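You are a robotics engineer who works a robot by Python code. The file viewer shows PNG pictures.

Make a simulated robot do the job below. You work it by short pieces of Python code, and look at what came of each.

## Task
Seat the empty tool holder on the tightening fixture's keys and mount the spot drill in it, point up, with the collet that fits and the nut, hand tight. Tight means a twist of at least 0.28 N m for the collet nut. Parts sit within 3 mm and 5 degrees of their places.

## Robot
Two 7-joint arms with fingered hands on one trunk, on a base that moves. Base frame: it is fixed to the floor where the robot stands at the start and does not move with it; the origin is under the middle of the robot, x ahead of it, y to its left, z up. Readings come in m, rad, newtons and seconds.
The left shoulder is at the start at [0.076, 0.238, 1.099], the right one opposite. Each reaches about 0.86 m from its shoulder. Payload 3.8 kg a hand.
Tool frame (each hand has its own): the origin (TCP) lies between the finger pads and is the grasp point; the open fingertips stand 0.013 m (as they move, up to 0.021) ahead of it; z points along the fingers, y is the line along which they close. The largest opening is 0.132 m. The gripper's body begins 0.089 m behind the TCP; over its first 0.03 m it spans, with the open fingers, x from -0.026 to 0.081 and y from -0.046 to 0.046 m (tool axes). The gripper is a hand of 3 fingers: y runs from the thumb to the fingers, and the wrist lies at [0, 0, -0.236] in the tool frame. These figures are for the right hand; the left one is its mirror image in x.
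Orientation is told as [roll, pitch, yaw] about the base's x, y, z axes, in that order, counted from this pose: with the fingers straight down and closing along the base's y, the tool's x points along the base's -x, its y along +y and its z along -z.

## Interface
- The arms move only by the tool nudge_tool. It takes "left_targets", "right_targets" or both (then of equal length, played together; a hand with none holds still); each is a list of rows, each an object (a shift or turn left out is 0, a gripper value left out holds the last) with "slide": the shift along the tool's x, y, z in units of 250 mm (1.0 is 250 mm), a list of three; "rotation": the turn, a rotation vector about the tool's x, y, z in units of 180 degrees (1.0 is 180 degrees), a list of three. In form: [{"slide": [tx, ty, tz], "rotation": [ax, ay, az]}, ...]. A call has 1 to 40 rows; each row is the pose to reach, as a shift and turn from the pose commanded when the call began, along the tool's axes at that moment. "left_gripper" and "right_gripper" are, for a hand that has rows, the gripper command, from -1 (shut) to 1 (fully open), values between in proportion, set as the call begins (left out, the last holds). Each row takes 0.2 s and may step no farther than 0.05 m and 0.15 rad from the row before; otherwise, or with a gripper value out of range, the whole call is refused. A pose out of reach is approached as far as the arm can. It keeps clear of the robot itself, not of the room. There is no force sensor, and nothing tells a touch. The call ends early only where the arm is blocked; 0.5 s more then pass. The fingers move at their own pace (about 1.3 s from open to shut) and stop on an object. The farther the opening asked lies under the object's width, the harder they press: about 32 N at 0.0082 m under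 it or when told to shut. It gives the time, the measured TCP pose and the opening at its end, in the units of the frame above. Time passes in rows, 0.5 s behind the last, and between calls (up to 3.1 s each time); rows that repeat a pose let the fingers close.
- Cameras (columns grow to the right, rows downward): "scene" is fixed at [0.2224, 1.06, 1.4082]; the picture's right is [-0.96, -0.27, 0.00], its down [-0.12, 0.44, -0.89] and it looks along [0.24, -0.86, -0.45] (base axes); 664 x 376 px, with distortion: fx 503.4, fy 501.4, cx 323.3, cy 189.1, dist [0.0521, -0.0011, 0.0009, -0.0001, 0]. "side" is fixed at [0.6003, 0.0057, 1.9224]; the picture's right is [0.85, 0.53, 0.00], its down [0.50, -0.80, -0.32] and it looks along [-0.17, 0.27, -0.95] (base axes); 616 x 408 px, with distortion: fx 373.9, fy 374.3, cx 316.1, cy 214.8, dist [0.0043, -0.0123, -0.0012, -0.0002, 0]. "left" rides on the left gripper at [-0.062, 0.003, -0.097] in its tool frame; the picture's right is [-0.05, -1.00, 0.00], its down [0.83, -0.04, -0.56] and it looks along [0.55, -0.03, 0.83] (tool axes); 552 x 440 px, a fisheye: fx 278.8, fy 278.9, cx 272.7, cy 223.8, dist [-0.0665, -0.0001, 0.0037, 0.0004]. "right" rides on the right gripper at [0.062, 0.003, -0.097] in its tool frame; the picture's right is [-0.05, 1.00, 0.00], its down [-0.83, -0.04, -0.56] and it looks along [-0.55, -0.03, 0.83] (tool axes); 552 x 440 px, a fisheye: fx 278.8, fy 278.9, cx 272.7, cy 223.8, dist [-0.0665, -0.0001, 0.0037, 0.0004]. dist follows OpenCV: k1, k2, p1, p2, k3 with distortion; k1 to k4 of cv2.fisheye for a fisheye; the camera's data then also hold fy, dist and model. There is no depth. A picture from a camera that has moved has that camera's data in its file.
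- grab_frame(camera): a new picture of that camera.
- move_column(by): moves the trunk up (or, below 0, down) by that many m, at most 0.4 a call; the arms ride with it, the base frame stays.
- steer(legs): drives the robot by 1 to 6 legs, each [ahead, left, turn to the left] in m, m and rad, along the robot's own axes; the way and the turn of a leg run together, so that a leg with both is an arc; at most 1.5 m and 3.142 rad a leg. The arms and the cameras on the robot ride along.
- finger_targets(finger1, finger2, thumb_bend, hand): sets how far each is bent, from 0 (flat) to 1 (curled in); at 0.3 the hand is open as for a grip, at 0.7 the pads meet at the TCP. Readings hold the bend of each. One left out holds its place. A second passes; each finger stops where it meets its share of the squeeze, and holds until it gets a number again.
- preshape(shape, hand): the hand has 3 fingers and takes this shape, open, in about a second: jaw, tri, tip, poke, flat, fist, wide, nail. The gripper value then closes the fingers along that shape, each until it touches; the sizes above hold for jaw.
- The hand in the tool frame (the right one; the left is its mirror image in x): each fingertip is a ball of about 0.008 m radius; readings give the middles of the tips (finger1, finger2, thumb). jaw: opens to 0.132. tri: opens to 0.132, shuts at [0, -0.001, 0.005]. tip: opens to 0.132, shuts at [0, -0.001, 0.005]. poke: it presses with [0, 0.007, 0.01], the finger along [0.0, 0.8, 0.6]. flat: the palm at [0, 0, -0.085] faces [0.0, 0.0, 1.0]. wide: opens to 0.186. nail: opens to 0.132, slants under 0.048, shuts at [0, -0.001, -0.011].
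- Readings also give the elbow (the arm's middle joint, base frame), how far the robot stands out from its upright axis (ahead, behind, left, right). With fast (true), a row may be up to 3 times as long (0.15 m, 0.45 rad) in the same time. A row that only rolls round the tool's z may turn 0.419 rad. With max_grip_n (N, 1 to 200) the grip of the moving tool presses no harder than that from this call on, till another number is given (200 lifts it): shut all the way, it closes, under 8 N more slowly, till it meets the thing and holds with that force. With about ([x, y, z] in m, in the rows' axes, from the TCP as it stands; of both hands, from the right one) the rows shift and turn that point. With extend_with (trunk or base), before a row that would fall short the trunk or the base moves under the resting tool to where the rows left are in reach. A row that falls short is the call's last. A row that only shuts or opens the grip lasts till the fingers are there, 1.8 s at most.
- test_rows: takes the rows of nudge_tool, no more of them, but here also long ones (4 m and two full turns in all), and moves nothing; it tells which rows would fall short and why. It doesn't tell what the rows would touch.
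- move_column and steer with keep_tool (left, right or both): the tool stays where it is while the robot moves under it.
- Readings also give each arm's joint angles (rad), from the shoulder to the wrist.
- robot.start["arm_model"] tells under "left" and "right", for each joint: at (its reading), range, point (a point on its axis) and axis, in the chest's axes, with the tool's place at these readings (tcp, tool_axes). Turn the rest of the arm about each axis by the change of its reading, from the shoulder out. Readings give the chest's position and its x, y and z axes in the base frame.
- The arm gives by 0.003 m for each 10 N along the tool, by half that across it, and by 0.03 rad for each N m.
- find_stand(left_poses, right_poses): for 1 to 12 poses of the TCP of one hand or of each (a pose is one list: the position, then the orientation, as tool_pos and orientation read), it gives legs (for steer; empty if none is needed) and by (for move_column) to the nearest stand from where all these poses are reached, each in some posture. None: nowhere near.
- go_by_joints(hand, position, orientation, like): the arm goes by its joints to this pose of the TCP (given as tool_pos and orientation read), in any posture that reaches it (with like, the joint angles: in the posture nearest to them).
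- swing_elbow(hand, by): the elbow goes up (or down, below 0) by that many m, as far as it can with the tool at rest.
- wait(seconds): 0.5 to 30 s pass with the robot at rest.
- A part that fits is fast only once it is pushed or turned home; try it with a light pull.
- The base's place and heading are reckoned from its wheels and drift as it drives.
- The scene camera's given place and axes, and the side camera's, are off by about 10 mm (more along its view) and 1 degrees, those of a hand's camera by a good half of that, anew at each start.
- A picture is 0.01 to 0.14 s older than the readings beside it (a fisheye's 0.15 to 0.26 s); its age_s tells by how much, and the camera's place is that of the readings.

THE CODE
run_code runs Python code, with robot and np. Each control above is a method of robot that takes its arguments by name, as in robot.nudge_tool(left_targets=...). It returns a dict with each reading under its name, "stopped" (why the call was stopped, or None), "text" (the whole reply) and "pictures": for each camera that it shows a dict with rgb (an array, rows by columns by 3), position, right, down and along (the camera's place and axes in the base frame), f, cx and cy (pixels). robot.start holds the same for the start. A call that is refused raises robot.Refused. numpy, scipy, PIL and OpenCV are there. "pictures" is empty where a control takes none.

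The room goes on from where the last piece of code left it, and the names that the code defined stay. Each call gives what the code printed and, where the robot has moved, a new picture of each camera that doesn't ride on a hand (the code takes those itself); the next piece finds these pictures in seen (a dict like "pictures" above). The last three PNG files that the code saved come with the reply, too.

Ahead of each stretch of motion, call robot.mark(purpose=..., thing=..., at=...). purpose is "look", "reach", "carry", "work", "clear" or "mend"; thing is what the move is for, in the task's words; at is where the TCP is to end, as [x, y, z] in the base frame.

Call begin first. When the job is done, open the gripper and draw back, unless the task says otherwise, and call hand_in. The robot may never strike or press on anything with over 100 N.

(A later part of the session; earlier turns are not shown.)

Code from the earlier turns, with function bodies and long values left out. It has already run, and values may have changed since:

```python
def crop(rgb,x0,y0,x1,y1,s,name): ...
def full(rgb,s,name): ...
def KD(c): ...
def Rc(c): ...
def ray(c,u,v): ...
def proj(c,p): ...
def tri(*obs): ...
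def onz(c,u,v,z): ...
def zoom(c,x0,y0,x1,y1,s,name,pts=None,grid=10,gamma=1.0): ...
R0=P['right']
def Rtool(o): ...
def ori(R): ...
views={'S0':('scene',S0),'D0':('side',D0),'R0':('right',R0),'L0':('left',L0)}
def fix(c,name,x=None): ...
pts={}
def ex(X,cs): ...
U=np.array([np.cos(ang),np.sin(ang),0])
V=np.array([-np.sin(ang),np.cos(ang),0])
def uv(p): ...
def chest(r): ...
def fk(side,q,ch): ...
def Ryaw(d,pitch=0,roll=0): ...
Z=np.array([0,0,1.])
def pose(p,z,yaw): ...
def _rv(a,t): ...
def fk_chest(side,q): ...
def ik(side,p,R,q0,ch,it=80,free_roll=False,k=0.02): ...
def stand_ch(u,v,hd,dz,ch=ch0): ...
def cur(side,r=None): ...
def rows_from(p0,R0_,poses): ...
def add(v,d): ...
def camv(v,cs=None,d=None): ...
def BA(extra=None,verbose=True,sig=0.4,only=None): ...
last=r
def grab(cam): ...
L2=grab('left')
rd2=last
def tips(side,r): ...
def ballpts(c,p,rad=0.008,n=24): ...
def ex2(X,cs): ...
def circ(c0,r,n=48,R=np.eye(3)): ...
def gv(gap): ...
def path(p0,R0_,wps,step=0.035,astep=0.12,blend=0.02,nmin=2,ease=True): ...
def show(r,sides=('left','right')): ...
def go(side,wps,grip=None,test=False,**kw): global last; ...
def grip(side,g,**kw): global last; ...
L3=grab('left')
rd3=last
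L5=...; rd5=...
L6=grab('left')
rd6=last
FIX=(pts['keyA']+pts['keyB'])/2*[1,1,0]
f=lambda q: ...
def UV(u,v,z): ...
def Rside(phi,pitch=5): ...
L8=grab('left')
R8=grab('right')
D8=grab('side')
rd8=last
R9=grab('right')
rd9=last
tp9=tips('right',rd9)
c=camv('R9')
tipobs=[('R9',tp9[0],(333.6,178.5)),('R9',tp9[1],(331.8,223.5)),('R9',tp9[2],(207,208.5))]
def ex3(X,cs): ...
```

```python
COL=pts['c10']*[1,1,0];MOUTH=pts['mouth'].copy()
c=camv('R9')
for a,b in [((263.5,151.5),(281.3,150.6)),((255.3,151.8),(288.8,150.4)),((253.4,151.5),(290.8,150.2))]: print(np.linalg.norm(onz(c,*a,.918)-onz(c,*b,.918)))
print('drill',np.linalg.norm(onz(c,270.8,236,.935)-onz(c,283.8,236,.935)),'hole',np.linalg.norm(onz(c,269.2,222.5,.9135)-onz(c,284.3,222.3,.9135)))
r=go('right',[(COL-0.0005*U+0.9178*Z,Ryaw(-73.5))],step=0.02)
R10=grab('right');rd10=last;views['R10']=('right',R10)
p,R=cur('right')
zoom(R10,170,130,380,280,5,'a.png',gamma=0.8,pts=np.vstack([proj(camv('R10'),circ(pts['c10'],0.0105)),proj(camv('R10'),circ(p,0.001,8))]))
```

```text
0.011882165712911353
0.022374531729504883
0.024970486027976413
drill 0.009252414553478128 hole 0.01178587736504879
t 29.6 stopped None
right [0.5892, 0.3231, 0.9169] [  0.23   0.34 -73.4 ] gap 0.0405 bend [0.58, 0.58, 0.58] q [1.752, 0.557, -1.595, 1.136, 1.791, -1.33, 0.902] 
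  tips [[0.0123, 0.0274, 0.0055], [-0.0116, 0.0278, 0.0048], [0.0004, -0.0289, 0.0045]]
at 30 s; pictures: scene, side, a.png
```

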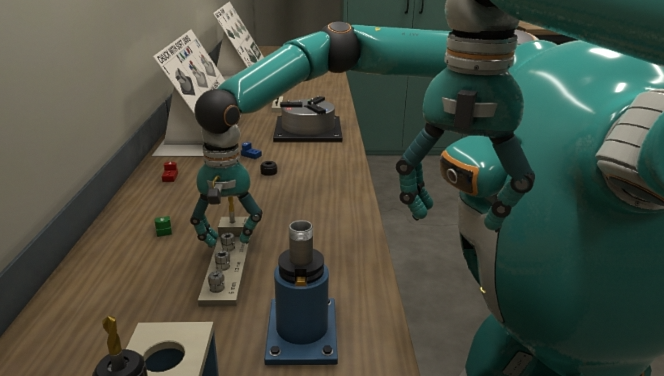

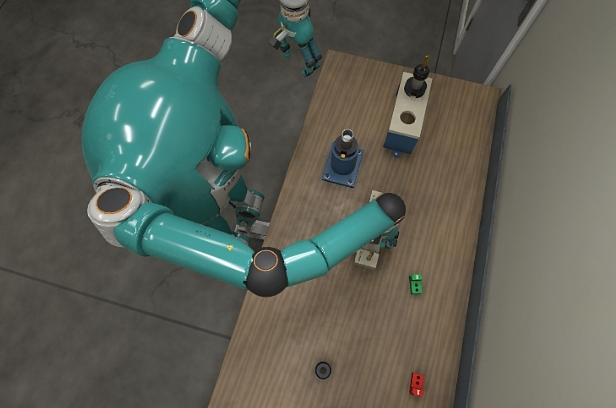

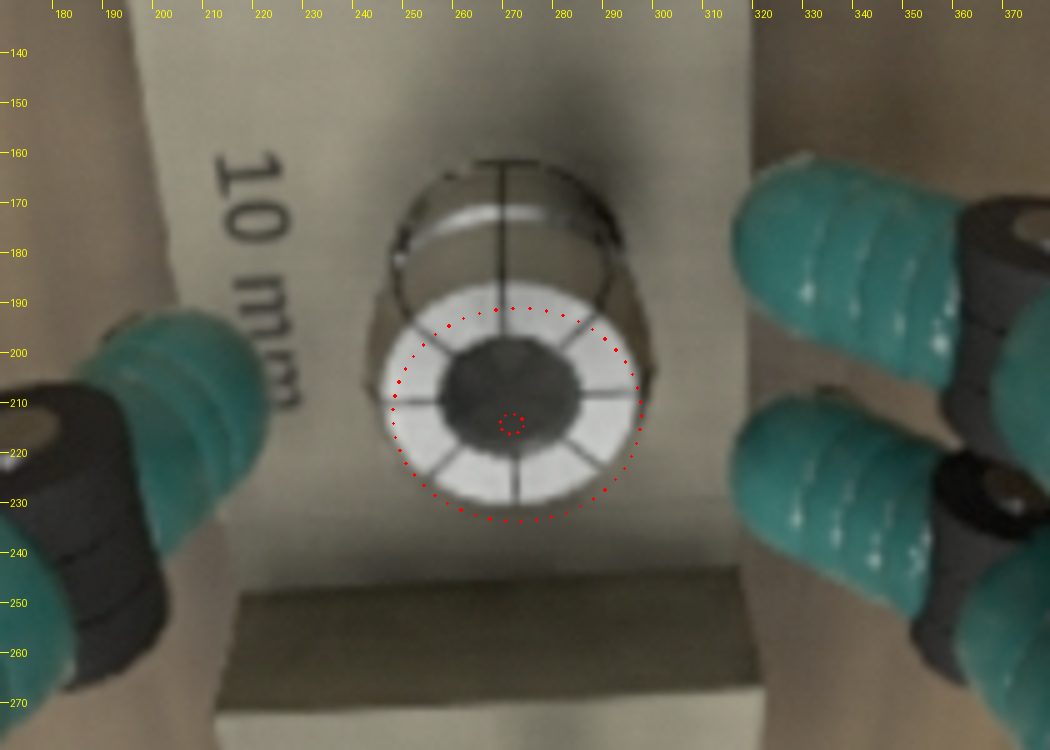

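```python
add('R10',{'c10':(271.5,209.1),'blk01':(212.7,272.3),'blk11':(322.4,267)})
zoom(R10,200,20,345,130,7,'a.png',gamma=0.8)
zoom(R10,200,255,345,380,7,'b.png',gamma=0.7)
BA(ex3,only=['c10','blk01'])
def camtool(side):
    c=dict(R9 if side=='right' else L2);sg=1 if side=='right' else -1
    c['position']=np.array([sg*0.0622,0.0032,-0.0972])
    c['right']=np.array([-0.0515,sg*0.9987,0.0]);c['down']=np.array([-sg*0.831,-0.0425,-0.5546]);c['along']=np.array([-sg*0.554,-0.029,0.832])
    return fix(c,side)
ct=camtool('right')
for z in(-0.001,0,0.001): print(onz(ct,271.5,209.1,z))
p,R=cur('right');print(R.T@(pts['c10']-p))
```

```text
c10 [0.5892 0.3243 0.9173] [0.6 0.7 1. ] {'S0': (0.0, -0.2), 'D0': (-0.1, -0.1), 'R1': (0.0, -0.1), 'L2': (-0.1, 0.1), 'R9': (-0.1, 0.0), 'R10': (0.1, 0.0)}
blk01 [0.5674 0.276  0.9124] [0.6 0.8 1.1] {'R9': (0.2, -0.0), 'S0': (-0.5, 0.1), 'L2': (-0.2, -0.3), 'R10': (-0.4, 0.2)}
scene [ 0.0125 -0.0029  0.0225  0.0129  0.0123 -0.0049] [0.0013 0.0012 0.0014 0.0016 0.0017 0.0021]
side [0.0009 0.005  0.0005 0.0038 0.0007 0.0018] [0.004  0.0048 0.0026 0.0045 0.0038 0.0021]
left [ 0.0071  0.0023 -0.0032 -0.0013 -0.0003  0.0008] [0.0006 0.0007 0.0008 0.002  0.0017 0.0016]
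right [ 0.0013  0.0046 -0.0028  0.0063 -0.003   0.0096] [0.0006 0.0006 0.0009 0.0023 0.0023 0.0023]
R0 [ 0.0015  0.0008 -0.0001  0.0016 -0.0014 -0.0026]
L0 [0.001  0.0016 0.0004 0.0007 0.0018 0.0006]
R1 [ 0.      0.0002  0.0004  0.0004 -0.0001  0.0007]
L1 [ 0.0002 -0.0002 -0.0001  0.0006  0.0005  0.0005]
L2 [ 0.0004 -0.0006  0.0003  0.0011 -0.0005 -0.0004]
L3 [-0.0006  0.001  -0.0006 -0.0023  0.      0.0004]
L5 [-0.0005  0.0001  0.0003 -0.     -0.0012 -0.0003]
L6 [ 0.     -0.0005  0.0001  0.0009 -0.0003  0.0013]
R9 [-0.      0.0001  0.0006 -0.0001  0.0001  0.0005]
L8 [ 0.0006  0.0004 -0.0001 -0.0008  0.0015 -0.0014]
R8 [-0.0001 -0.0004  0.      0.0009 -0.0001 -0.0001]
R10 [ 0.0003  0.0011 -0.001  -0.0013 -0.     -0.0001]
[ 0.0009  0.0005 -0.001 ]
[0.0004 0.0005 0.    ]
[-0.0002  0.0004  0.001 ]
[ 0.0012  0.0004 -0.0004]
at 30 s; pictures: a.png, b.png
```

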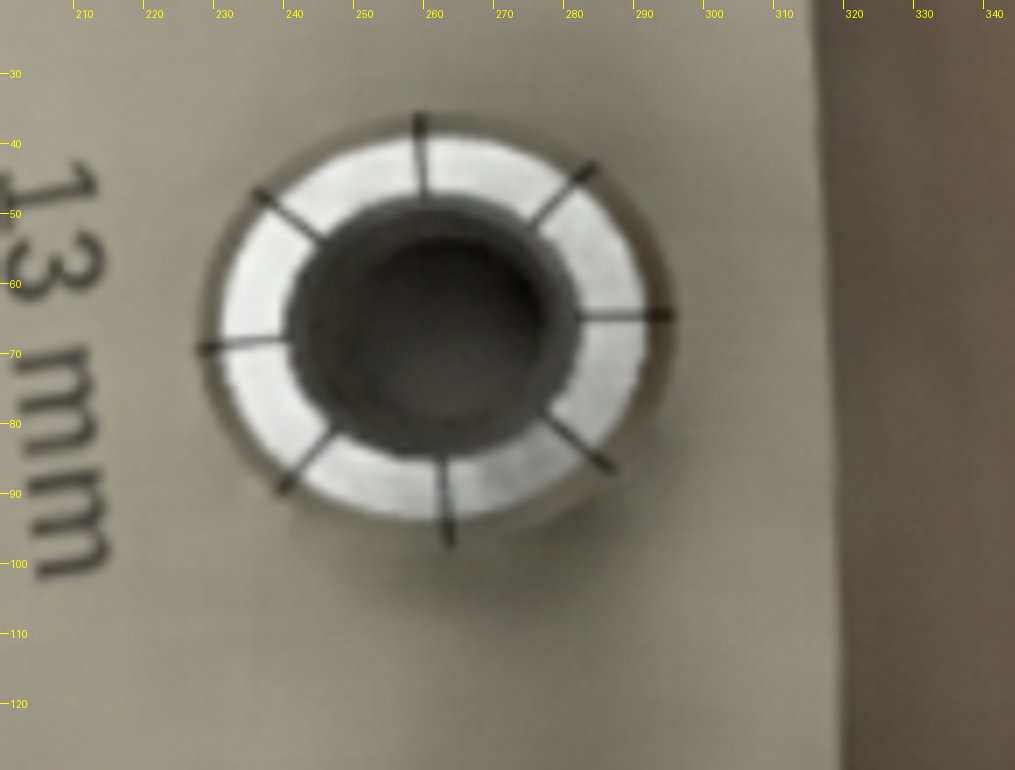

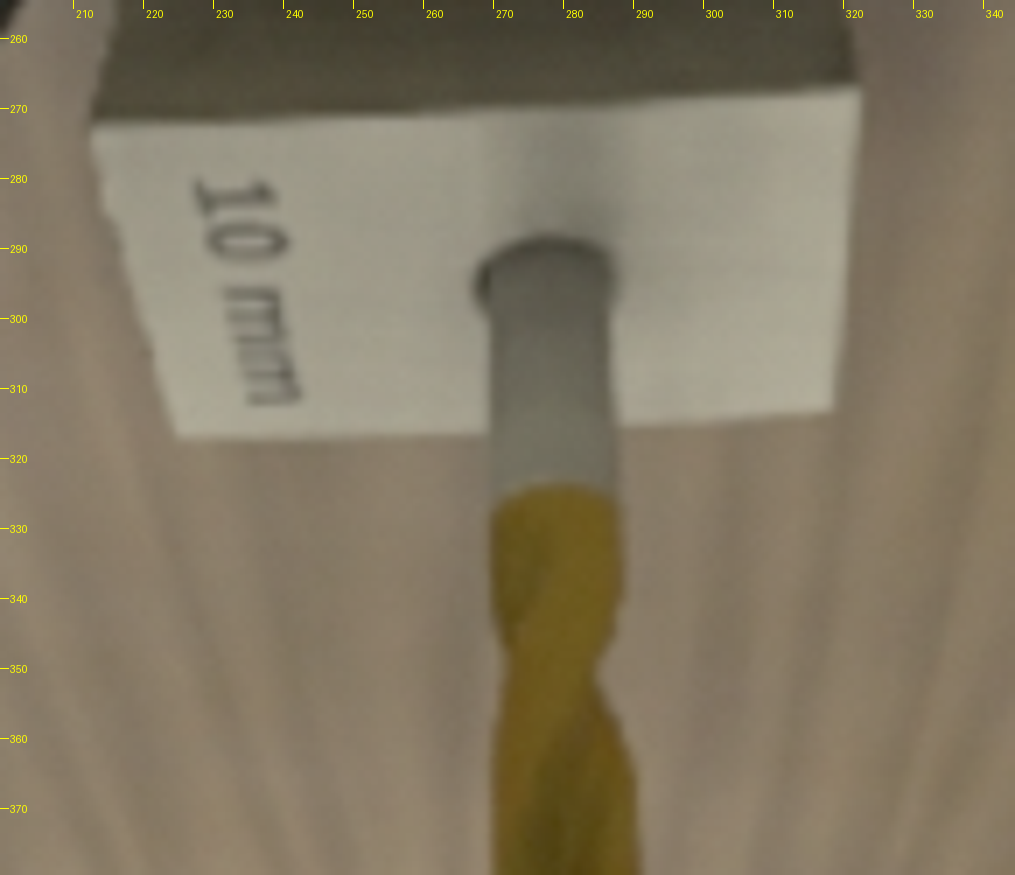

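```python
add('R10',{'c13':(261.3,66.3),'blk00':(224.7,317.2),'blk10':(318.8,313),'dhole':(277.3,295)})
r=grip('right',-1,max_grip_n=14)
R11=grab('right');rd11=last
zoom(R11,170,130,380,280,5,'a.png',gamma=0.8)
```

```text
t 31.2 stopped None
right [0.5892, 0.3231, 0.9171] [  0.23   0.29 -73.34] gap 0.0185 bend [0.65, 0.65, 0.65] q [1.754, 0.559, -1.595, 1.138, 1.791, -1.33, 0.902] 
  tips [[0.0117, 0.0164, 0.0053], [-0.0116, 0.0155, 0.0052], [-0.0005, -0.0164, 0.0032]]
at 31 s; pictures: scene, side, a.png
```

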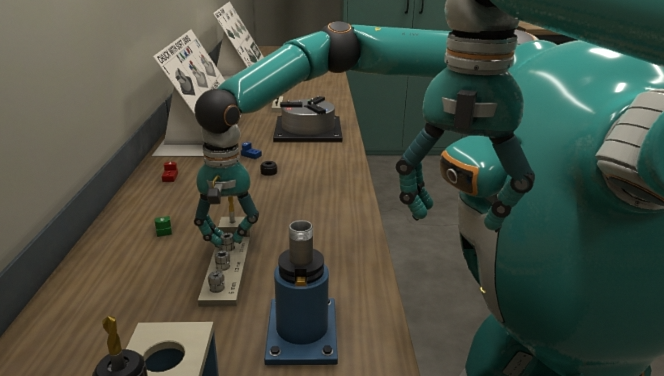

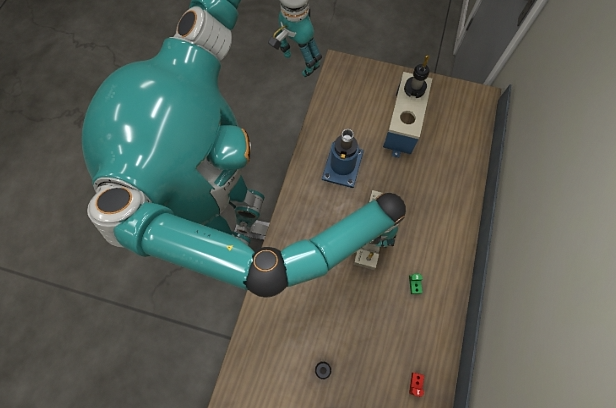

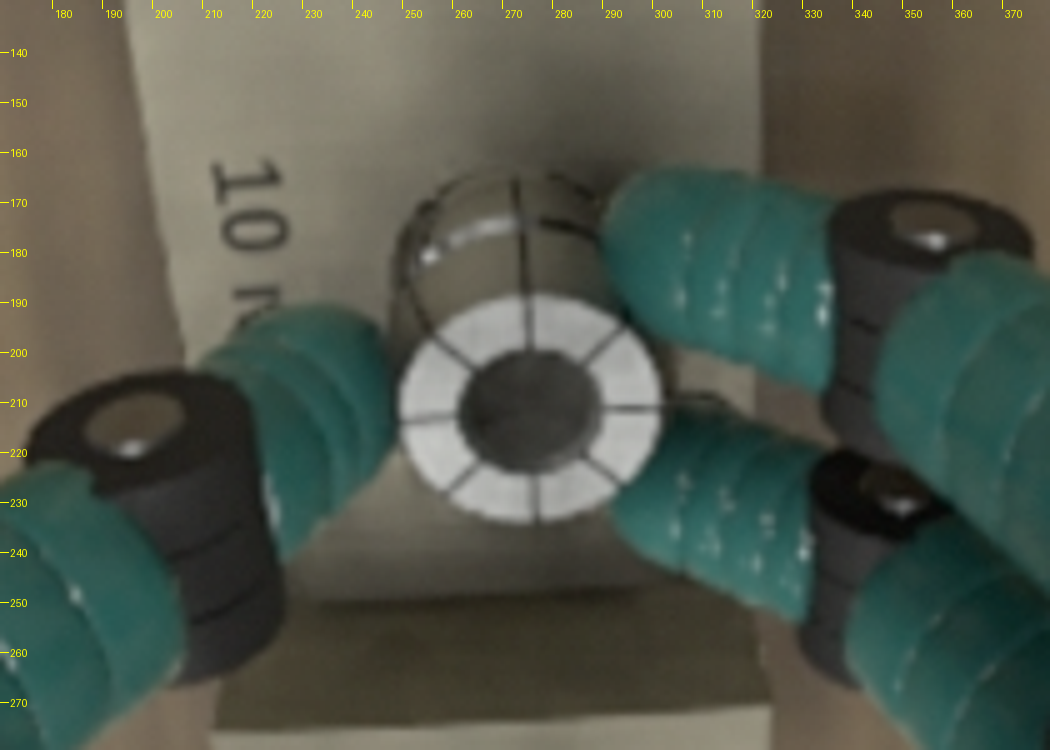

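```python
ct=camtool('right');off=onz(ct,275.7,211.8,-0.0005);print(off)
p,R=cur('right');Rc_=Ryaw(-73.5);M0=MOUTH*[1,1,0]-(Rc_@off)*[1,1,0]
wps=[(p+0.05*Z,R),(M0+1.125*Z+0.045*U-0.07*V,Rc_),(M0+1.122*Z,Rc_),(M0+1.110*Z,Rc_)]
t=go('right',wps,test=True,step=0.03)
robot.mark(purpose="carry",thing="10 mm collet",at=[float(M0[0]),float(M0[1]),1.075])
if 'fall short' not in t['text']:
    r=go('right',wps,step=0.03,blend=0.015)
    R12=grab('right');L12=grab('left');S12=grab('scene');rd12=last
    zoom(R12,170,70,380,280,5,'a.png',gamma=0.8)
    zoom(S12,265,160,340,260,11,'b.png',gamma=0.65)
    zoom(L12,0,90,110,200,9,'c.png',gamma=0.7)
```

```text
[-0.0008  0.0022 -0.0005]
15 every row is in reach
right fingertips at the last pose, as now bent (base frame): [[0.407, 0.505, 1.105], [0.413, 0.482, 1.105], [0.378, 0.484, 1.106]]
t 34.7 stopped None
right [0.3926, 0.4892, 1.1098] [ -0.23  -0.34 -73.34] gap 0.0182 bend [0.65, 0.65, 0.65] q [2.187, 0.202, -1.419, 1.03, 2.025, -1.607, 1.285] 
  tips [[0.0117, 0.0164, 0.0053], [-0.0116, 0.0155, 0.0052], [0.0002, -0.0167, 0.0039]]
at 35 s; pictures: scene, side, a.png, b.png, c.png
```

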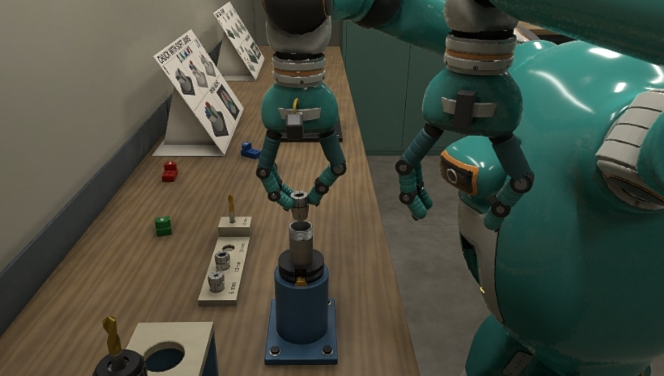

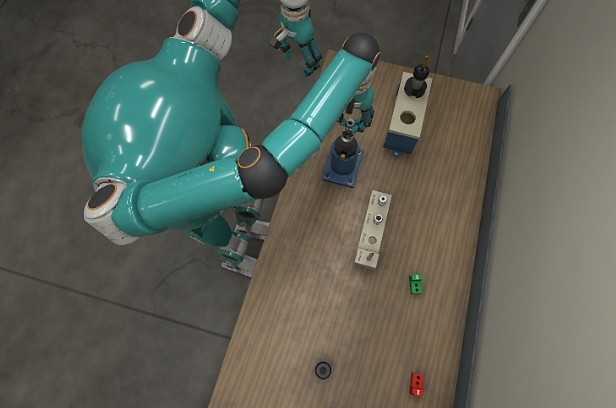

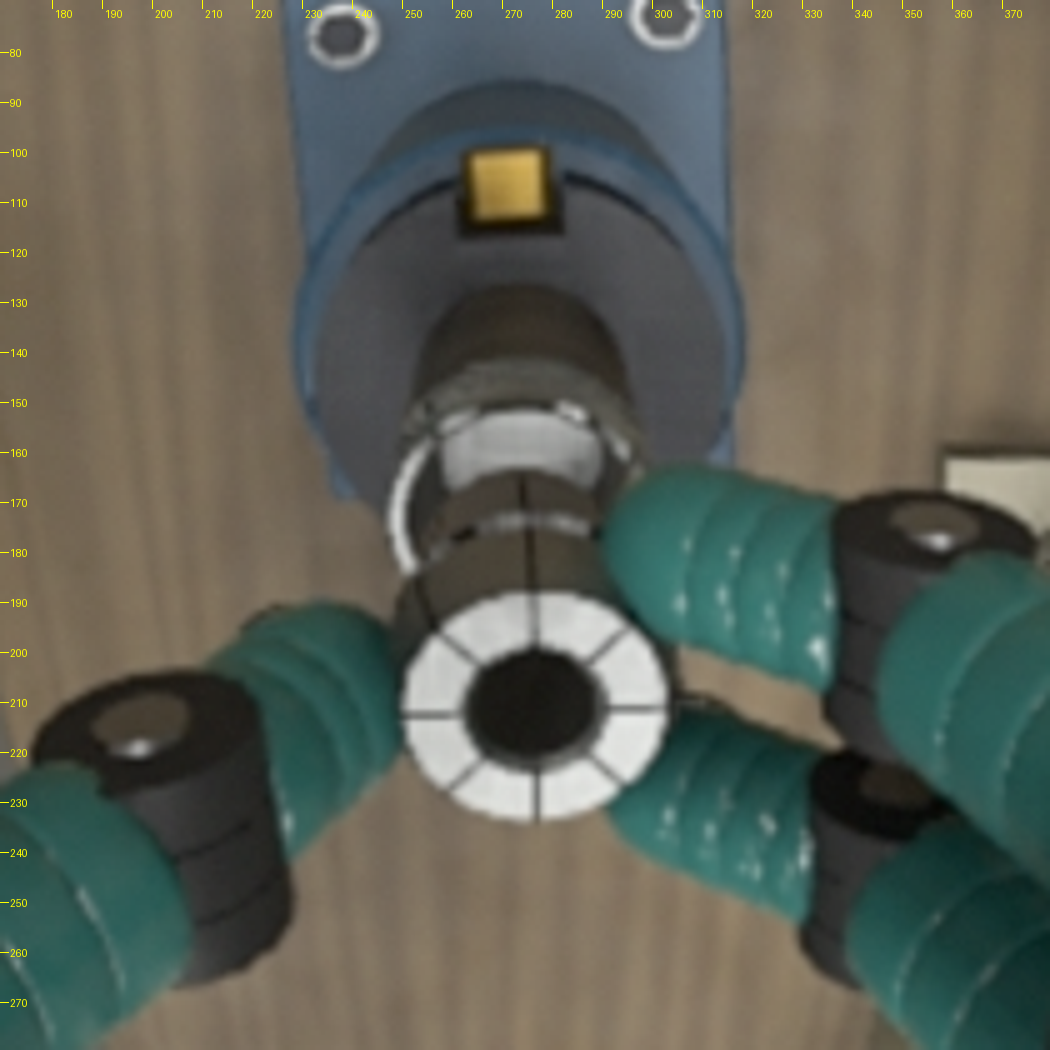

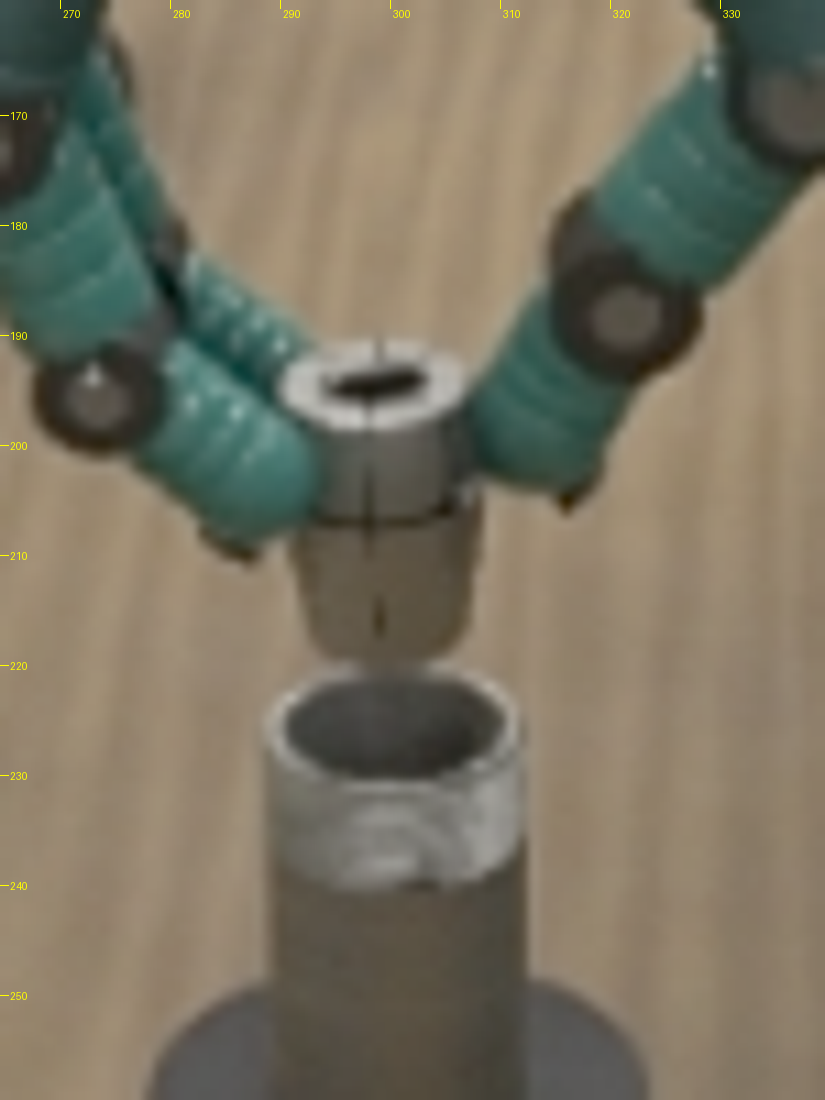

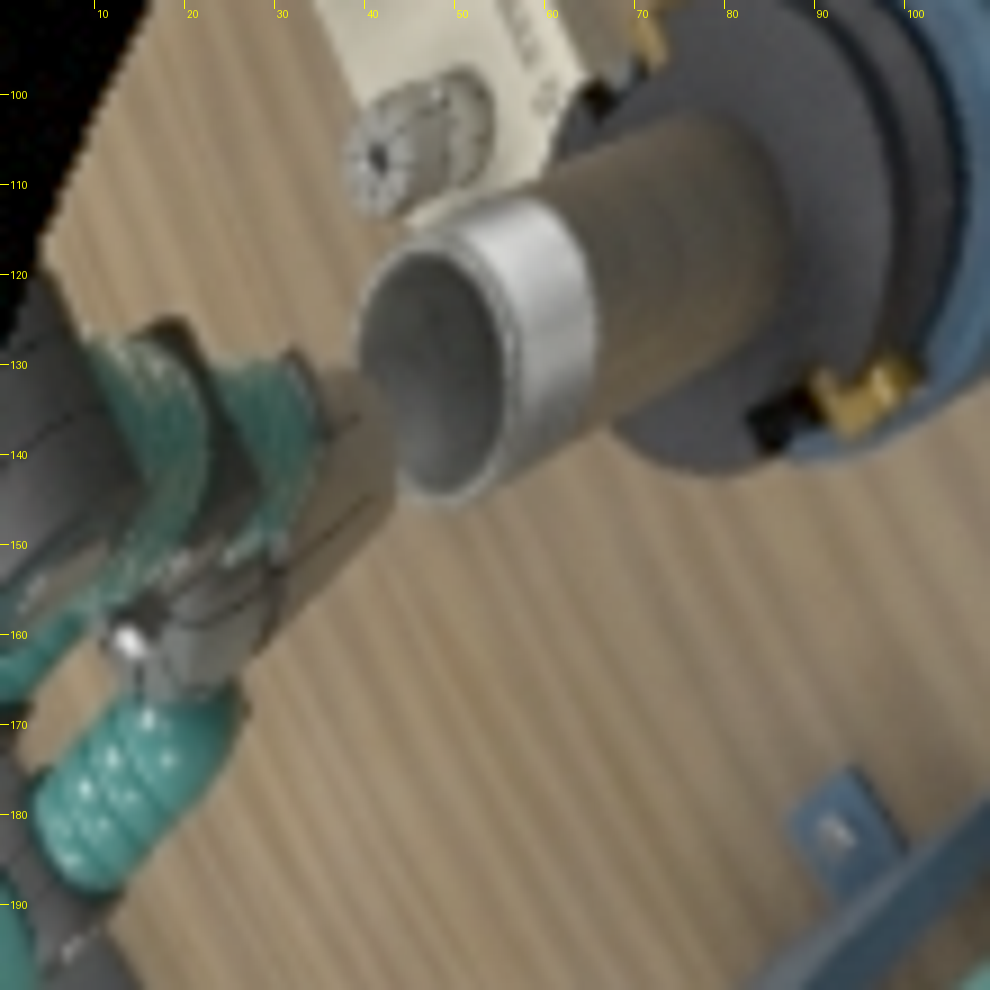

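```python
views['R12']=('right',R12)
add('R12',{'keyB':(271.3,106.6),'b01':(237.7,76.7),'b11':(302.6,72.6),'tray01':(359,161.7)})
BA(ex3,only=['keyA','keyB','mouth','dtip','dhole','nut','b01','b11','tray01'])
MOUTH=pts['mouth'].copy();ct=camtool('right');p,R=cur('right')
zoom(R12,235,135,315,240,10,'a.png',gamma=0.7,pts=np.vstack([proj(camv('R12'),circ(MOUTH,0.0145))]))
print('mouth in tool',onz(ct,273.3,172.3,0.0472),R.T@(MOUTH-p))
print('collet top in tool',onz(ct,276.5,211.7,-0.0005))
cS=camv('S0')
def onv(c,u,v,vv):
    d=ray(c,u,v);o=np.array(c['position']);return o+d*(vv-o@V)/(d@V)
for q in[(298.5,194.2),(299.8,216.5),(300.6,225.5)]: print(np.round(uv(onv(cS,*q,MOUTH@V)-MOUTH)*1000,1))
```

```text
keyA [0.4039 0.4581 0.9962] [0.4 0.5 0.8] {'S0': (0.4, -0.2), 'D0': (-0.0, -0.2), 'R0': (0.0, 0.3), 'R1': (-0.1, -0.0), 'L1': (-0.1, -0.1), 'L5': (-0.2, 0.1), 'L6': (-0.2, 0.1), 'R8': (-0.4, -0.1)}
keyB [0.3873 0.5145 0.9963] [0.4 0.5 0.8] {'S0': (-0.0, 0.2), 'D0': (-0.0, 0.1), 'R0': (0.0, 0.2), 'L0': (0.0, 0.0), 'R1': (-0.3, 0.4), 'L1': (0.0, -0.1), 'L2': (0.0, 0.1), 'L5': (-0.0, -0.1), 'R12': (-0.3, -0.0)}
b01 [0.3466 0.526  0.8954] [0.5 0.5 0.9] {'S0': (0.0, 0.4), 'R0': (-0.2, 0.3), 'L0': (0.2, 0.1), 'R1': (0.3, -0.2), 'L1': (0.2, 0.1), 'L2': (0.2, -0.1), 'L5': (0.3, 0.1), 'L8': (0.2, 0.1), 'R8': (0.2, -0.0), 'R12': (0.3, -0.0)}
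nut [ 0.6511 -0.0411  0.9035] [1.2 1.5 1.6] {'S0': (0.0, -0.3), 'D0': (0.4, -0.1), 'R0': (-0.2, -0.1), 'R9': (-0.1, -0.1)}
dtip [0.6068 0.2654 0.972 ] [0.7 0.9 1.1] {'S0': (-0.1, 0.2), 'D0': (-0.7, 1.0), 'R0': (0.8, -0.0), 'R1': (-0.4, 0.5), 'L2': (0.2, -0.1), 'R9': (-0.1, -0.2)}
tray01 [0.5133 0.4586 0.8922] [0.6 0.6 1. ] {'S0': (-0.4, -0.1), 'D0': (0.1, -0.1), 'R1': (0.0, 0.2), 'L2': (0.0, 0.0), 'L6': (0.2, -0.2), 'R12': (-0.2, -0.2)}
b11 [0.4155 0.5463 0.8948] [0.5 0.5 1. ] {'L1': (0.3, 0.0), 'S0': (-0.0, 0.6), 'L2': (0.1, 0.1), 'L3': (0.1, 0.4), 'L5': (-0.1, -0.2), 'L8': (0.1, 0.3), 'R12': (0.2, 0.4)}
dhole [0.6061 0.2668 0.9124] [0.7 0.8 1.1] {'R9': (-0.2, -0.2), 'S0': (0.4, 0.1), 'R10': (0.2, 0.2)}
mouth [0.3957 0.4875 1.0622] [0.6 0.6 0.8] {'S0': (-0.2, -0.1), 'D0': (0.0, -0.1), 'L8': (0.0, -0.1), 'R8': (0.0, -0.1)}
scene [ 0.0122 -0.0031  0.0226  0.0126  0.0126 -0.0051] [0.0013 0.0011 0.0013 0.0016 0.0017 0.0021]
side [0.0008 0.0053 0.0008 0.0042 0.0009 0.0019] [0.004  0.0049 0.0026 0.0045 0.0038 0.0021]
left [ 0.007   0.0022 -0.0033 -0.0017 -0.0004  0.0007] [0.0006 0.0007 0.0008 0.0019 0.0017 0.0016]
right [ 0.0011  0.0044 -0.0025  0.0057 -0.0025  0.0104] [0.0005 0.0006 0.0009 0.0021 0.002  0.0022]
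R0 [ 0.0017  0.0011 -0.0002  0.0026 -0.0015 -0.0032]
L0 [ 0.001   0.0014  0.0001 -0.      0.0018  0.0005]
R1 [ 0.      0.0002  0.0003  0.0006 -0.0002  0.0005]
L1 [ 0.0002 -0.0002 -0.0002  0.0008  0.0006  0.0004]
L2 [ 0.0004 -0.0006  0.0003  0.0013 -0.0005 -0.0004]
L3 [-0.0006  0.001  -0.0006 -0.0024 -0.0001  0.0004]
L5 [-0.0005  0.      0.0003 -0.0001 -0.0013 -0.0004]
L6 [-0.     -0.0005  0.0001  0.0008 -0.0004  0.0014]
R9 [-0.      0.      0.0005  0.0001  0.0001  0.0003]
L8 [ 0.0007  0.0005 -0.     -0.0009  0.0016 -0.0013]
R8 [-0.0001 -0.0004 -0.      0.0012 -0.0001 -0.0002]
R10 [ 0.0005  0.0011 -0.0012 -0.0016  0.0003  0.0002]
R12 [-0.0003  0.      0.0004 -0.0005 -0.0003  0.0003]
mouth in tool [-0.0026  0.0012  0.0472] [-0.0022  0.0027  0.0476]
collet top in tool [-0.0007  0.0024 -0.0005]
[ 2.  -0.  46.5]
[ 0.7 -0.  13.6]
[-0.2 -0.  -0.1]
at 35 s; pictures: a.png
```

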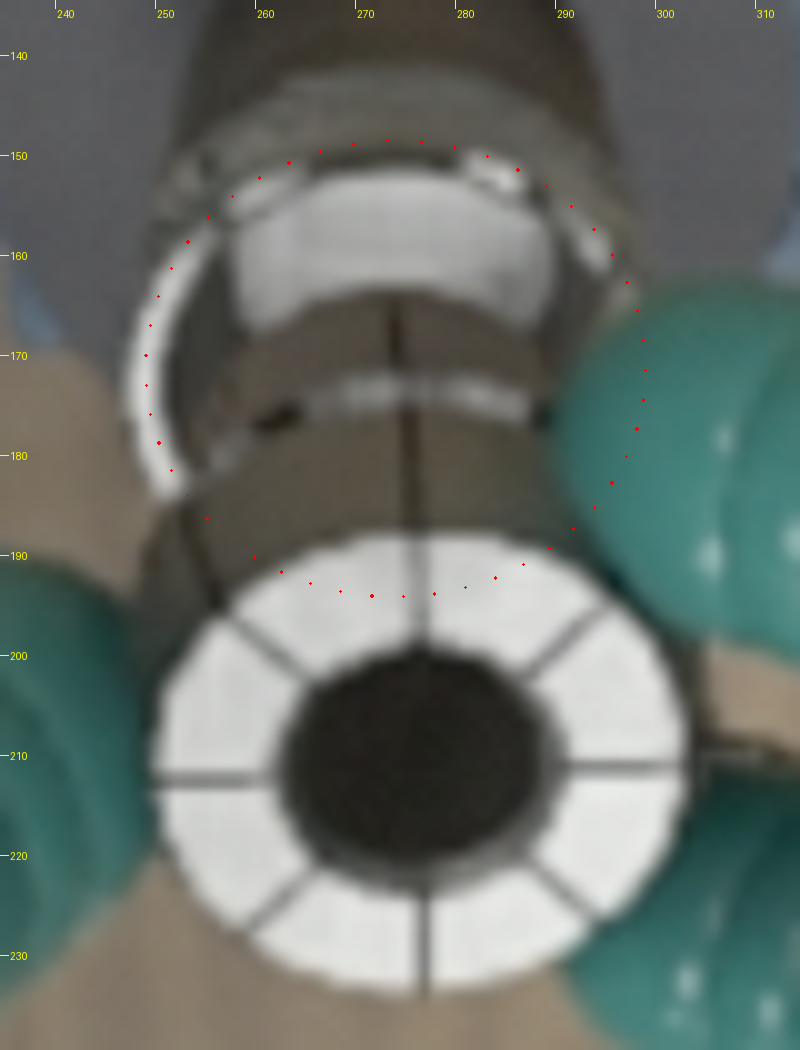

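```python
p,R=cur('right');R2=_rv(V,np.radians(-1.8))@R;d=-0.002*U-0.0016*V
r=go('right',[(p+d-0.010*Z,R2),(p+d-0.0348*Z,R2)],step=0.007,astep=0.03,blend=0.002)
R13=grab('right');L13=grab('left');S13=grab('scene');rd13=last
zoom(R13,200,110,350,260,6,'a.png',gamma=0.7)
zoom(S13,265,180,340,260,12,'b.png',gamma=0.65)
```

```text
t 36.4 stopped None
right [0.3926, 0.4871, 1.0757] [  1.95  -0.17 -73.4 ] gap 0.0182 bend [0.65, 0.65, 0.65] q [2.143, 0.223, -1.445, 1.148, 1.963, -1.525, 1.351] 
  tips [[0.0117, 0.0164, 0.0053], [-0.0116, 0.0155, 0.0052], [0.0002, -0.0167, 0.0039]]
at 36 s; pictures: scene, side, a.png, b.png
```

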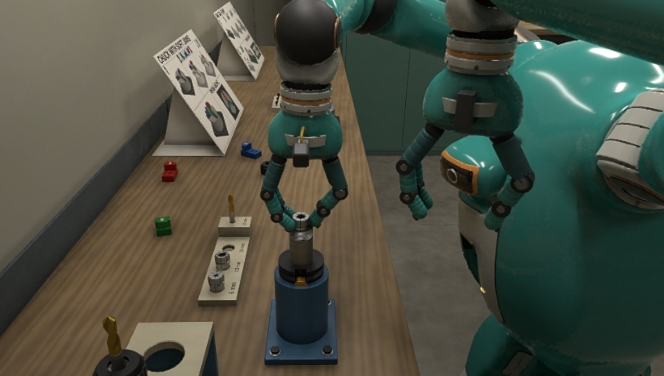

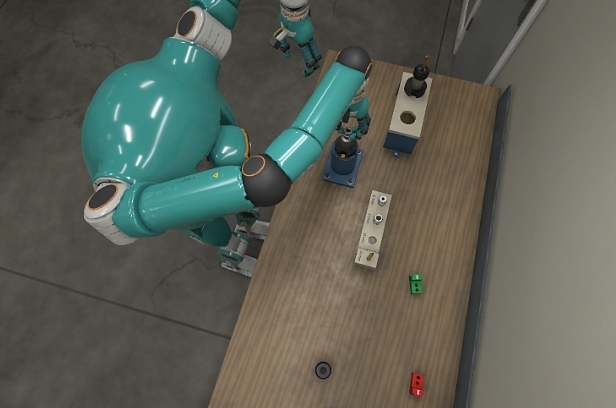

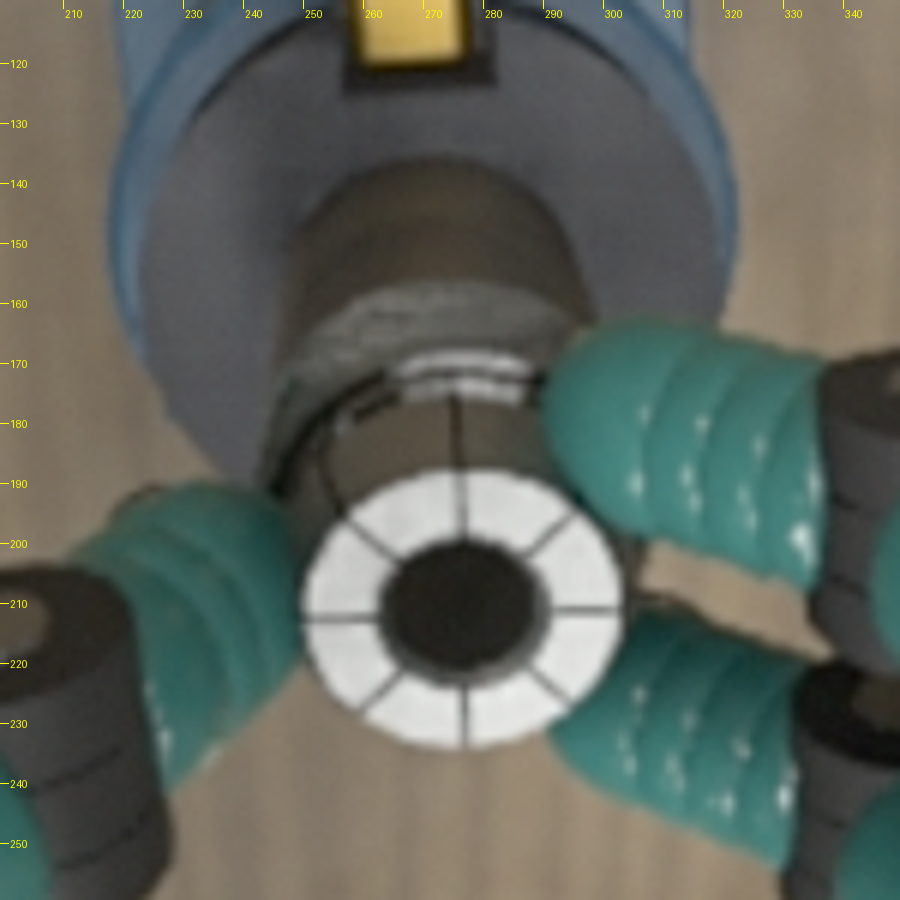

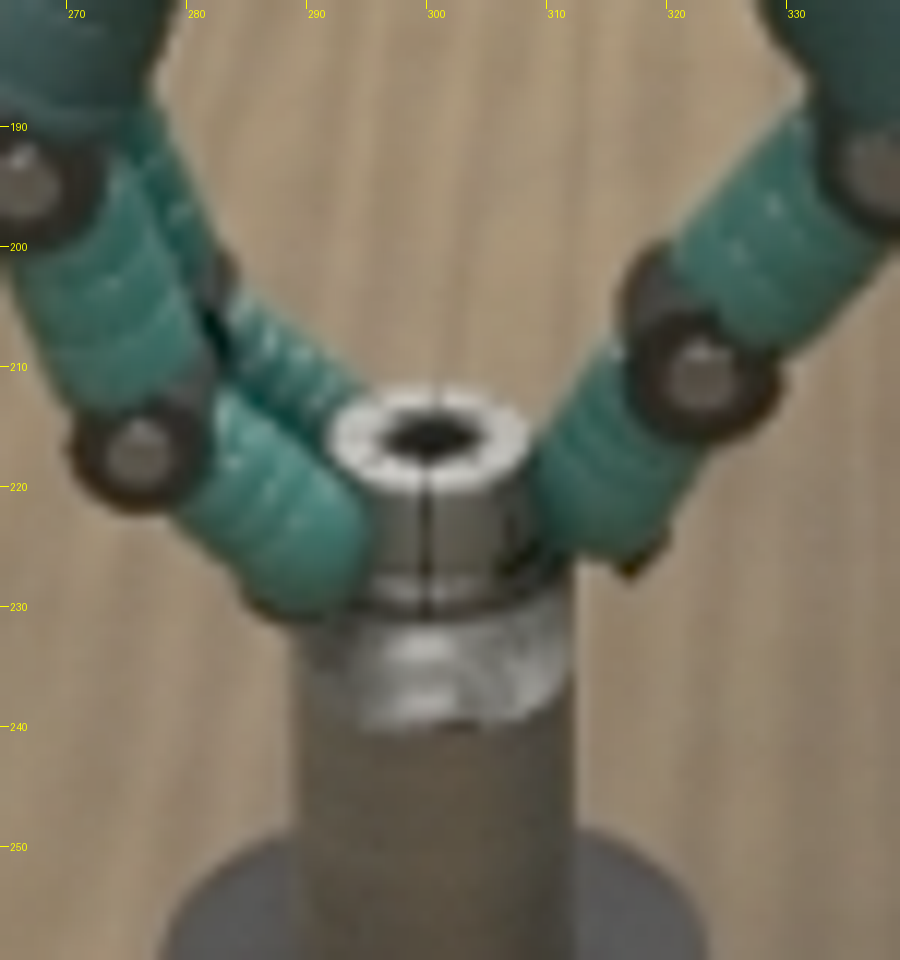

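```python
robot.mark(purpose="clear",thing="10 mm collet",at=[float(MOUTH[0]),float(MOUTH[1]),1.12])
r=grip('right',gv(0.04))
R14=grab('right');L14=grab('left');S14=grab('scene');rd14=last
zoom(R14,200,90,350,260,6,'a.png',gamma=0.7)
zoom(S14,265,180,340,260,12,'b.png',gamma=0.65)
DRI=pts['dhole']*[1,1,0]
def sim(side,seq,verbose=True):
    ch=chest(last);q=np.array(last[side+'_joint angles']);pp,RR=cur(side)
    for w in seq:
        for a,b in path(pp,RR,[w],ease=False): q,e,m=ik(side,a,b,q,ch,it=14)
        pp,RR=w;P_=fk(side,q,ch)[2];print(np.round(q,2),'%.3f'%e,'elbow',np.round(uv(P_[3]),2),'wrist',np.round(uv(P_[5]),2))
p0,R0_=cur('right')
for ph,ph2 in((40,70),(75,80),(90,90),(106.5,106.5)):
    h=np.array([np.cos(np.radians(ph)),np.sin(np.radians(ph)),0])
    seq=[(p0+0.04*Z,R0_),(UV(0.60,0.15,1.10),Rside(ph,50)),(DRI-0.05*h+1.01*Z,Rside(ph,10)),(DRI+.95*Z,Rside(ph)),(DRI+1.05*Z,Rside(ph)),(FIX+1.16*Z,Rside(ph2)),(FIX+1.10*Z,Rside(ph2))]
    print(ph,robot.test_rows(right_targets=rows_from(p0,R0_,seq))['text']);sim('right',seq)
```

```text
t 37.6 stopped None
right [0.3919, 0.4868, 1.0758] [  1.95  -0.17 -73.4 ] gap 0.0398 bend [0.58, 0.58, 0.58] q [2.143, 0.222, -1.445, 1.148, 1.963, -1.525, 1.353] 
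  tips [[0.0122, 0.0284, 0.0054], [-0.0125, 0.028, 0.0056], [-0.0002, -0.0274, 0.0035]]
40 every row is in reach
right fingertips at the last pose, as now bent (base frame): [[0.425, 0.482, 1.111], [0.424, 0.48, 1.087], [0.371, 0.5, 1.099]]
[ 2.21  0.23 -1.44  1.09  2.02 -1.58  1.31] 0.000 elbow [0.41 0.07 1.33] wrist [0.51 0.36 1.35]
[ 2.    1.07 -1.53  2.1   1.27 -1.05  2.79] 0.000 elbow [ 0.38 -0.2   1.33] wrist [0.46 0.09 1.28]
[ 0.55  1.01 -0.67  2.31 -0.11 -0.81  2.72] 0.000 elbow [ 0.25 -0.29  1.02] wrist [ 0.4  -0.03  1.05]
[ 0.41  0.66 -0.55  2.   -0.24 -0.52  2.49] 0.000 elbow [ 0.23 -0.21  0.93] wrist [ 0.44 -0.01  0.97]
[ 0.56  0.73 -0.47  2.18  0.05 -0.77  2.36] 0.000 elbow [ 0.27 -0.23  0.96] wrist [ 0.44 -0.01  1.07]
[ 0.99  0.29 -0.7   2.25  0.28 -1.1   2.18] 0.000 elbow [ 0.38 -0.06  0.98] wrist [0.38 0.16 1.18]
[ 0.85  0.3  -0.78  2.22  0.17 -0.95  2.15] 0.000 elbow [ 0.35 -0.08  0.95] wrist [0.38 0.16 1.12]
75 every row is in reach
right fingertips at the last pose, as now bent (base frame): [[0.425, 0.487, 1.111], [0.425, 0.485, 1.087], [0.37, 0.495, 1.099]]
[ 2.21  0.23 -1.44  1.09  2.02 -1.58  1.31] 0.000 elbow [0.41 0.07 1.33] wrist [0.51 0.36 1.35]
[ 1.81  1.18 -1.38  1.93  1.76 -0.83  1.72] 0.000 elbow [ 0.37 -0.24  1.29] wrist [0.52 0.02 1.28]
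[ 0.6   1.15 -0.55  1.83  2.33 -0.42  0.41] 0.000 elbow [ 0.25 -0.31  1.06] wrist [ 0.51 -0.16  1.05]
[ 0.56  0.81 -0.48  1.62  2.21 -0.51  0.25] 0.000 elbow [ 0.27 -0.25  0.98] wrist [ 0.53 -0.12  0.97]
[ 0.7   1.   -0.52  1.8   2.12 -0.42  0.6 ] 0.000 elbow [ 0.29 -0.28  1.04] wrist [ 0.53 -0.12  1.07]
[ 2.14  0.79 -1.9   2.21  2.7   0.74  0.86] 0.000 elbow [ 0.41 -0.11  1.35] wrist [0.41 0.14 1.18]
[ 2.03  0.7  -1.97  2.17  2.57  0.84  0.86] 0.000 elbow [ 0.43 -0.09  1.31] wrist [0.41 0.14 1.12]
90 every row is in reach
right fingertips at the last pose, as now bent (base frame): [[0.424, 0.492, 1.111], [0.424, 0.49, 1.087], [0.368, 0.49, 1.099]]
[ 2.21  0.23 -1.44  1.09  2.02 -1.58  1.31] 0.000 elbow [0.41 0.07 1.33] wrist [0.51 0.36 1.35]
[ 1.7   1.14 -1.26  1.78  1.99 -0.94  1.25] 0.000 elbow [ 0.38 -0.23  1.26] wrist [0.56 0.   1.28]
[ 0.74  1.03 -0.54  1.5   2.47 -0.89  0.19] 0.000 elbow [ 0.29 -0.28  1.05] wrist [ 0.58 -0.19  1.05]
[ 0.69  0.75 -0.45  1.34  2.32 -0.93  0.09] 0.000 elbow [ 0.3  -0.22  0.98] wrist [ 0.59 -0.14  0.97]
[ 0.76  0.84 -0.37  1.52  2.24 -0.9   0.38] 0.000 elbow [ 0.31 -0.24  1.02] wrist [ 0.59 -0.14  1.07]
[ 1.14  0.59 -0.77  2.09  0.89 -0.6   1.94] 0.000 elbow [ 0.41 -0.14  1.05] wrist [0.45 0.13 1.18]
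[ 1.02  0.58 -0.84  2.07  0.83 -0.5   1.86] 0.000 elbow [ 0.38 -0.15  1.02] wrist [0.45 0.13 1.12]
106.5 every row is in reach
right fingertips at the last pose, as now bent (base frame): [[0.422, 0.5, 1.111], [0.422, 0.498, 1.087], [0.368, 0.482, 1.099]]
[ 2.21  0.23 -1.44  1.09  2.02 -1.58  1.31] 0.000 elbow [0.41 0.07 1.33] wrist [0.51 0.36 1.35]
[ 1.64  1.05 -1.16  1.58  2.16 -1.15  0.84] 0.000 elbow [ 0.4  -0.22  1.24] wrist [ 0.6  -0.    1.28]
[ 0.99  0.86 -0.59  1.02  2.48 -1.39  0.04] 0.000 elbow [ 0.36 -0.23  1.06] wrist [ 0.66 -0.2   1.05]
[ 0.91  0.64 -0.48  0.91  2.35 -1.4  -0.06] 0.000 elbow [ 0.36 -0.18  1.01] wrist [ 0.66 -0.15  0.97]
[ 0.94  0.72 -0.37  1.14  2.31 -1.35  0.21] 0.000 elbow [ 0.36 -0.2   1.03] wrist [ 0.66 -0.15  1.07]
[ 1.14  0.55 -0.69  1.86  1.73 -0.64  1.1 ] 0.000 elbow [ 0.41 -0.13  1.05] wrist [0.52 0.12 1.18]
[ 1.02  0.52 -0.72  1.83  1.75 -0.63  0.94] 0.000 elbow [ 0.39 -0.13  1.02] wrist [0.52 0.12 1.12]
at 38 s; pictures: scene, side, a.png, b.png
```

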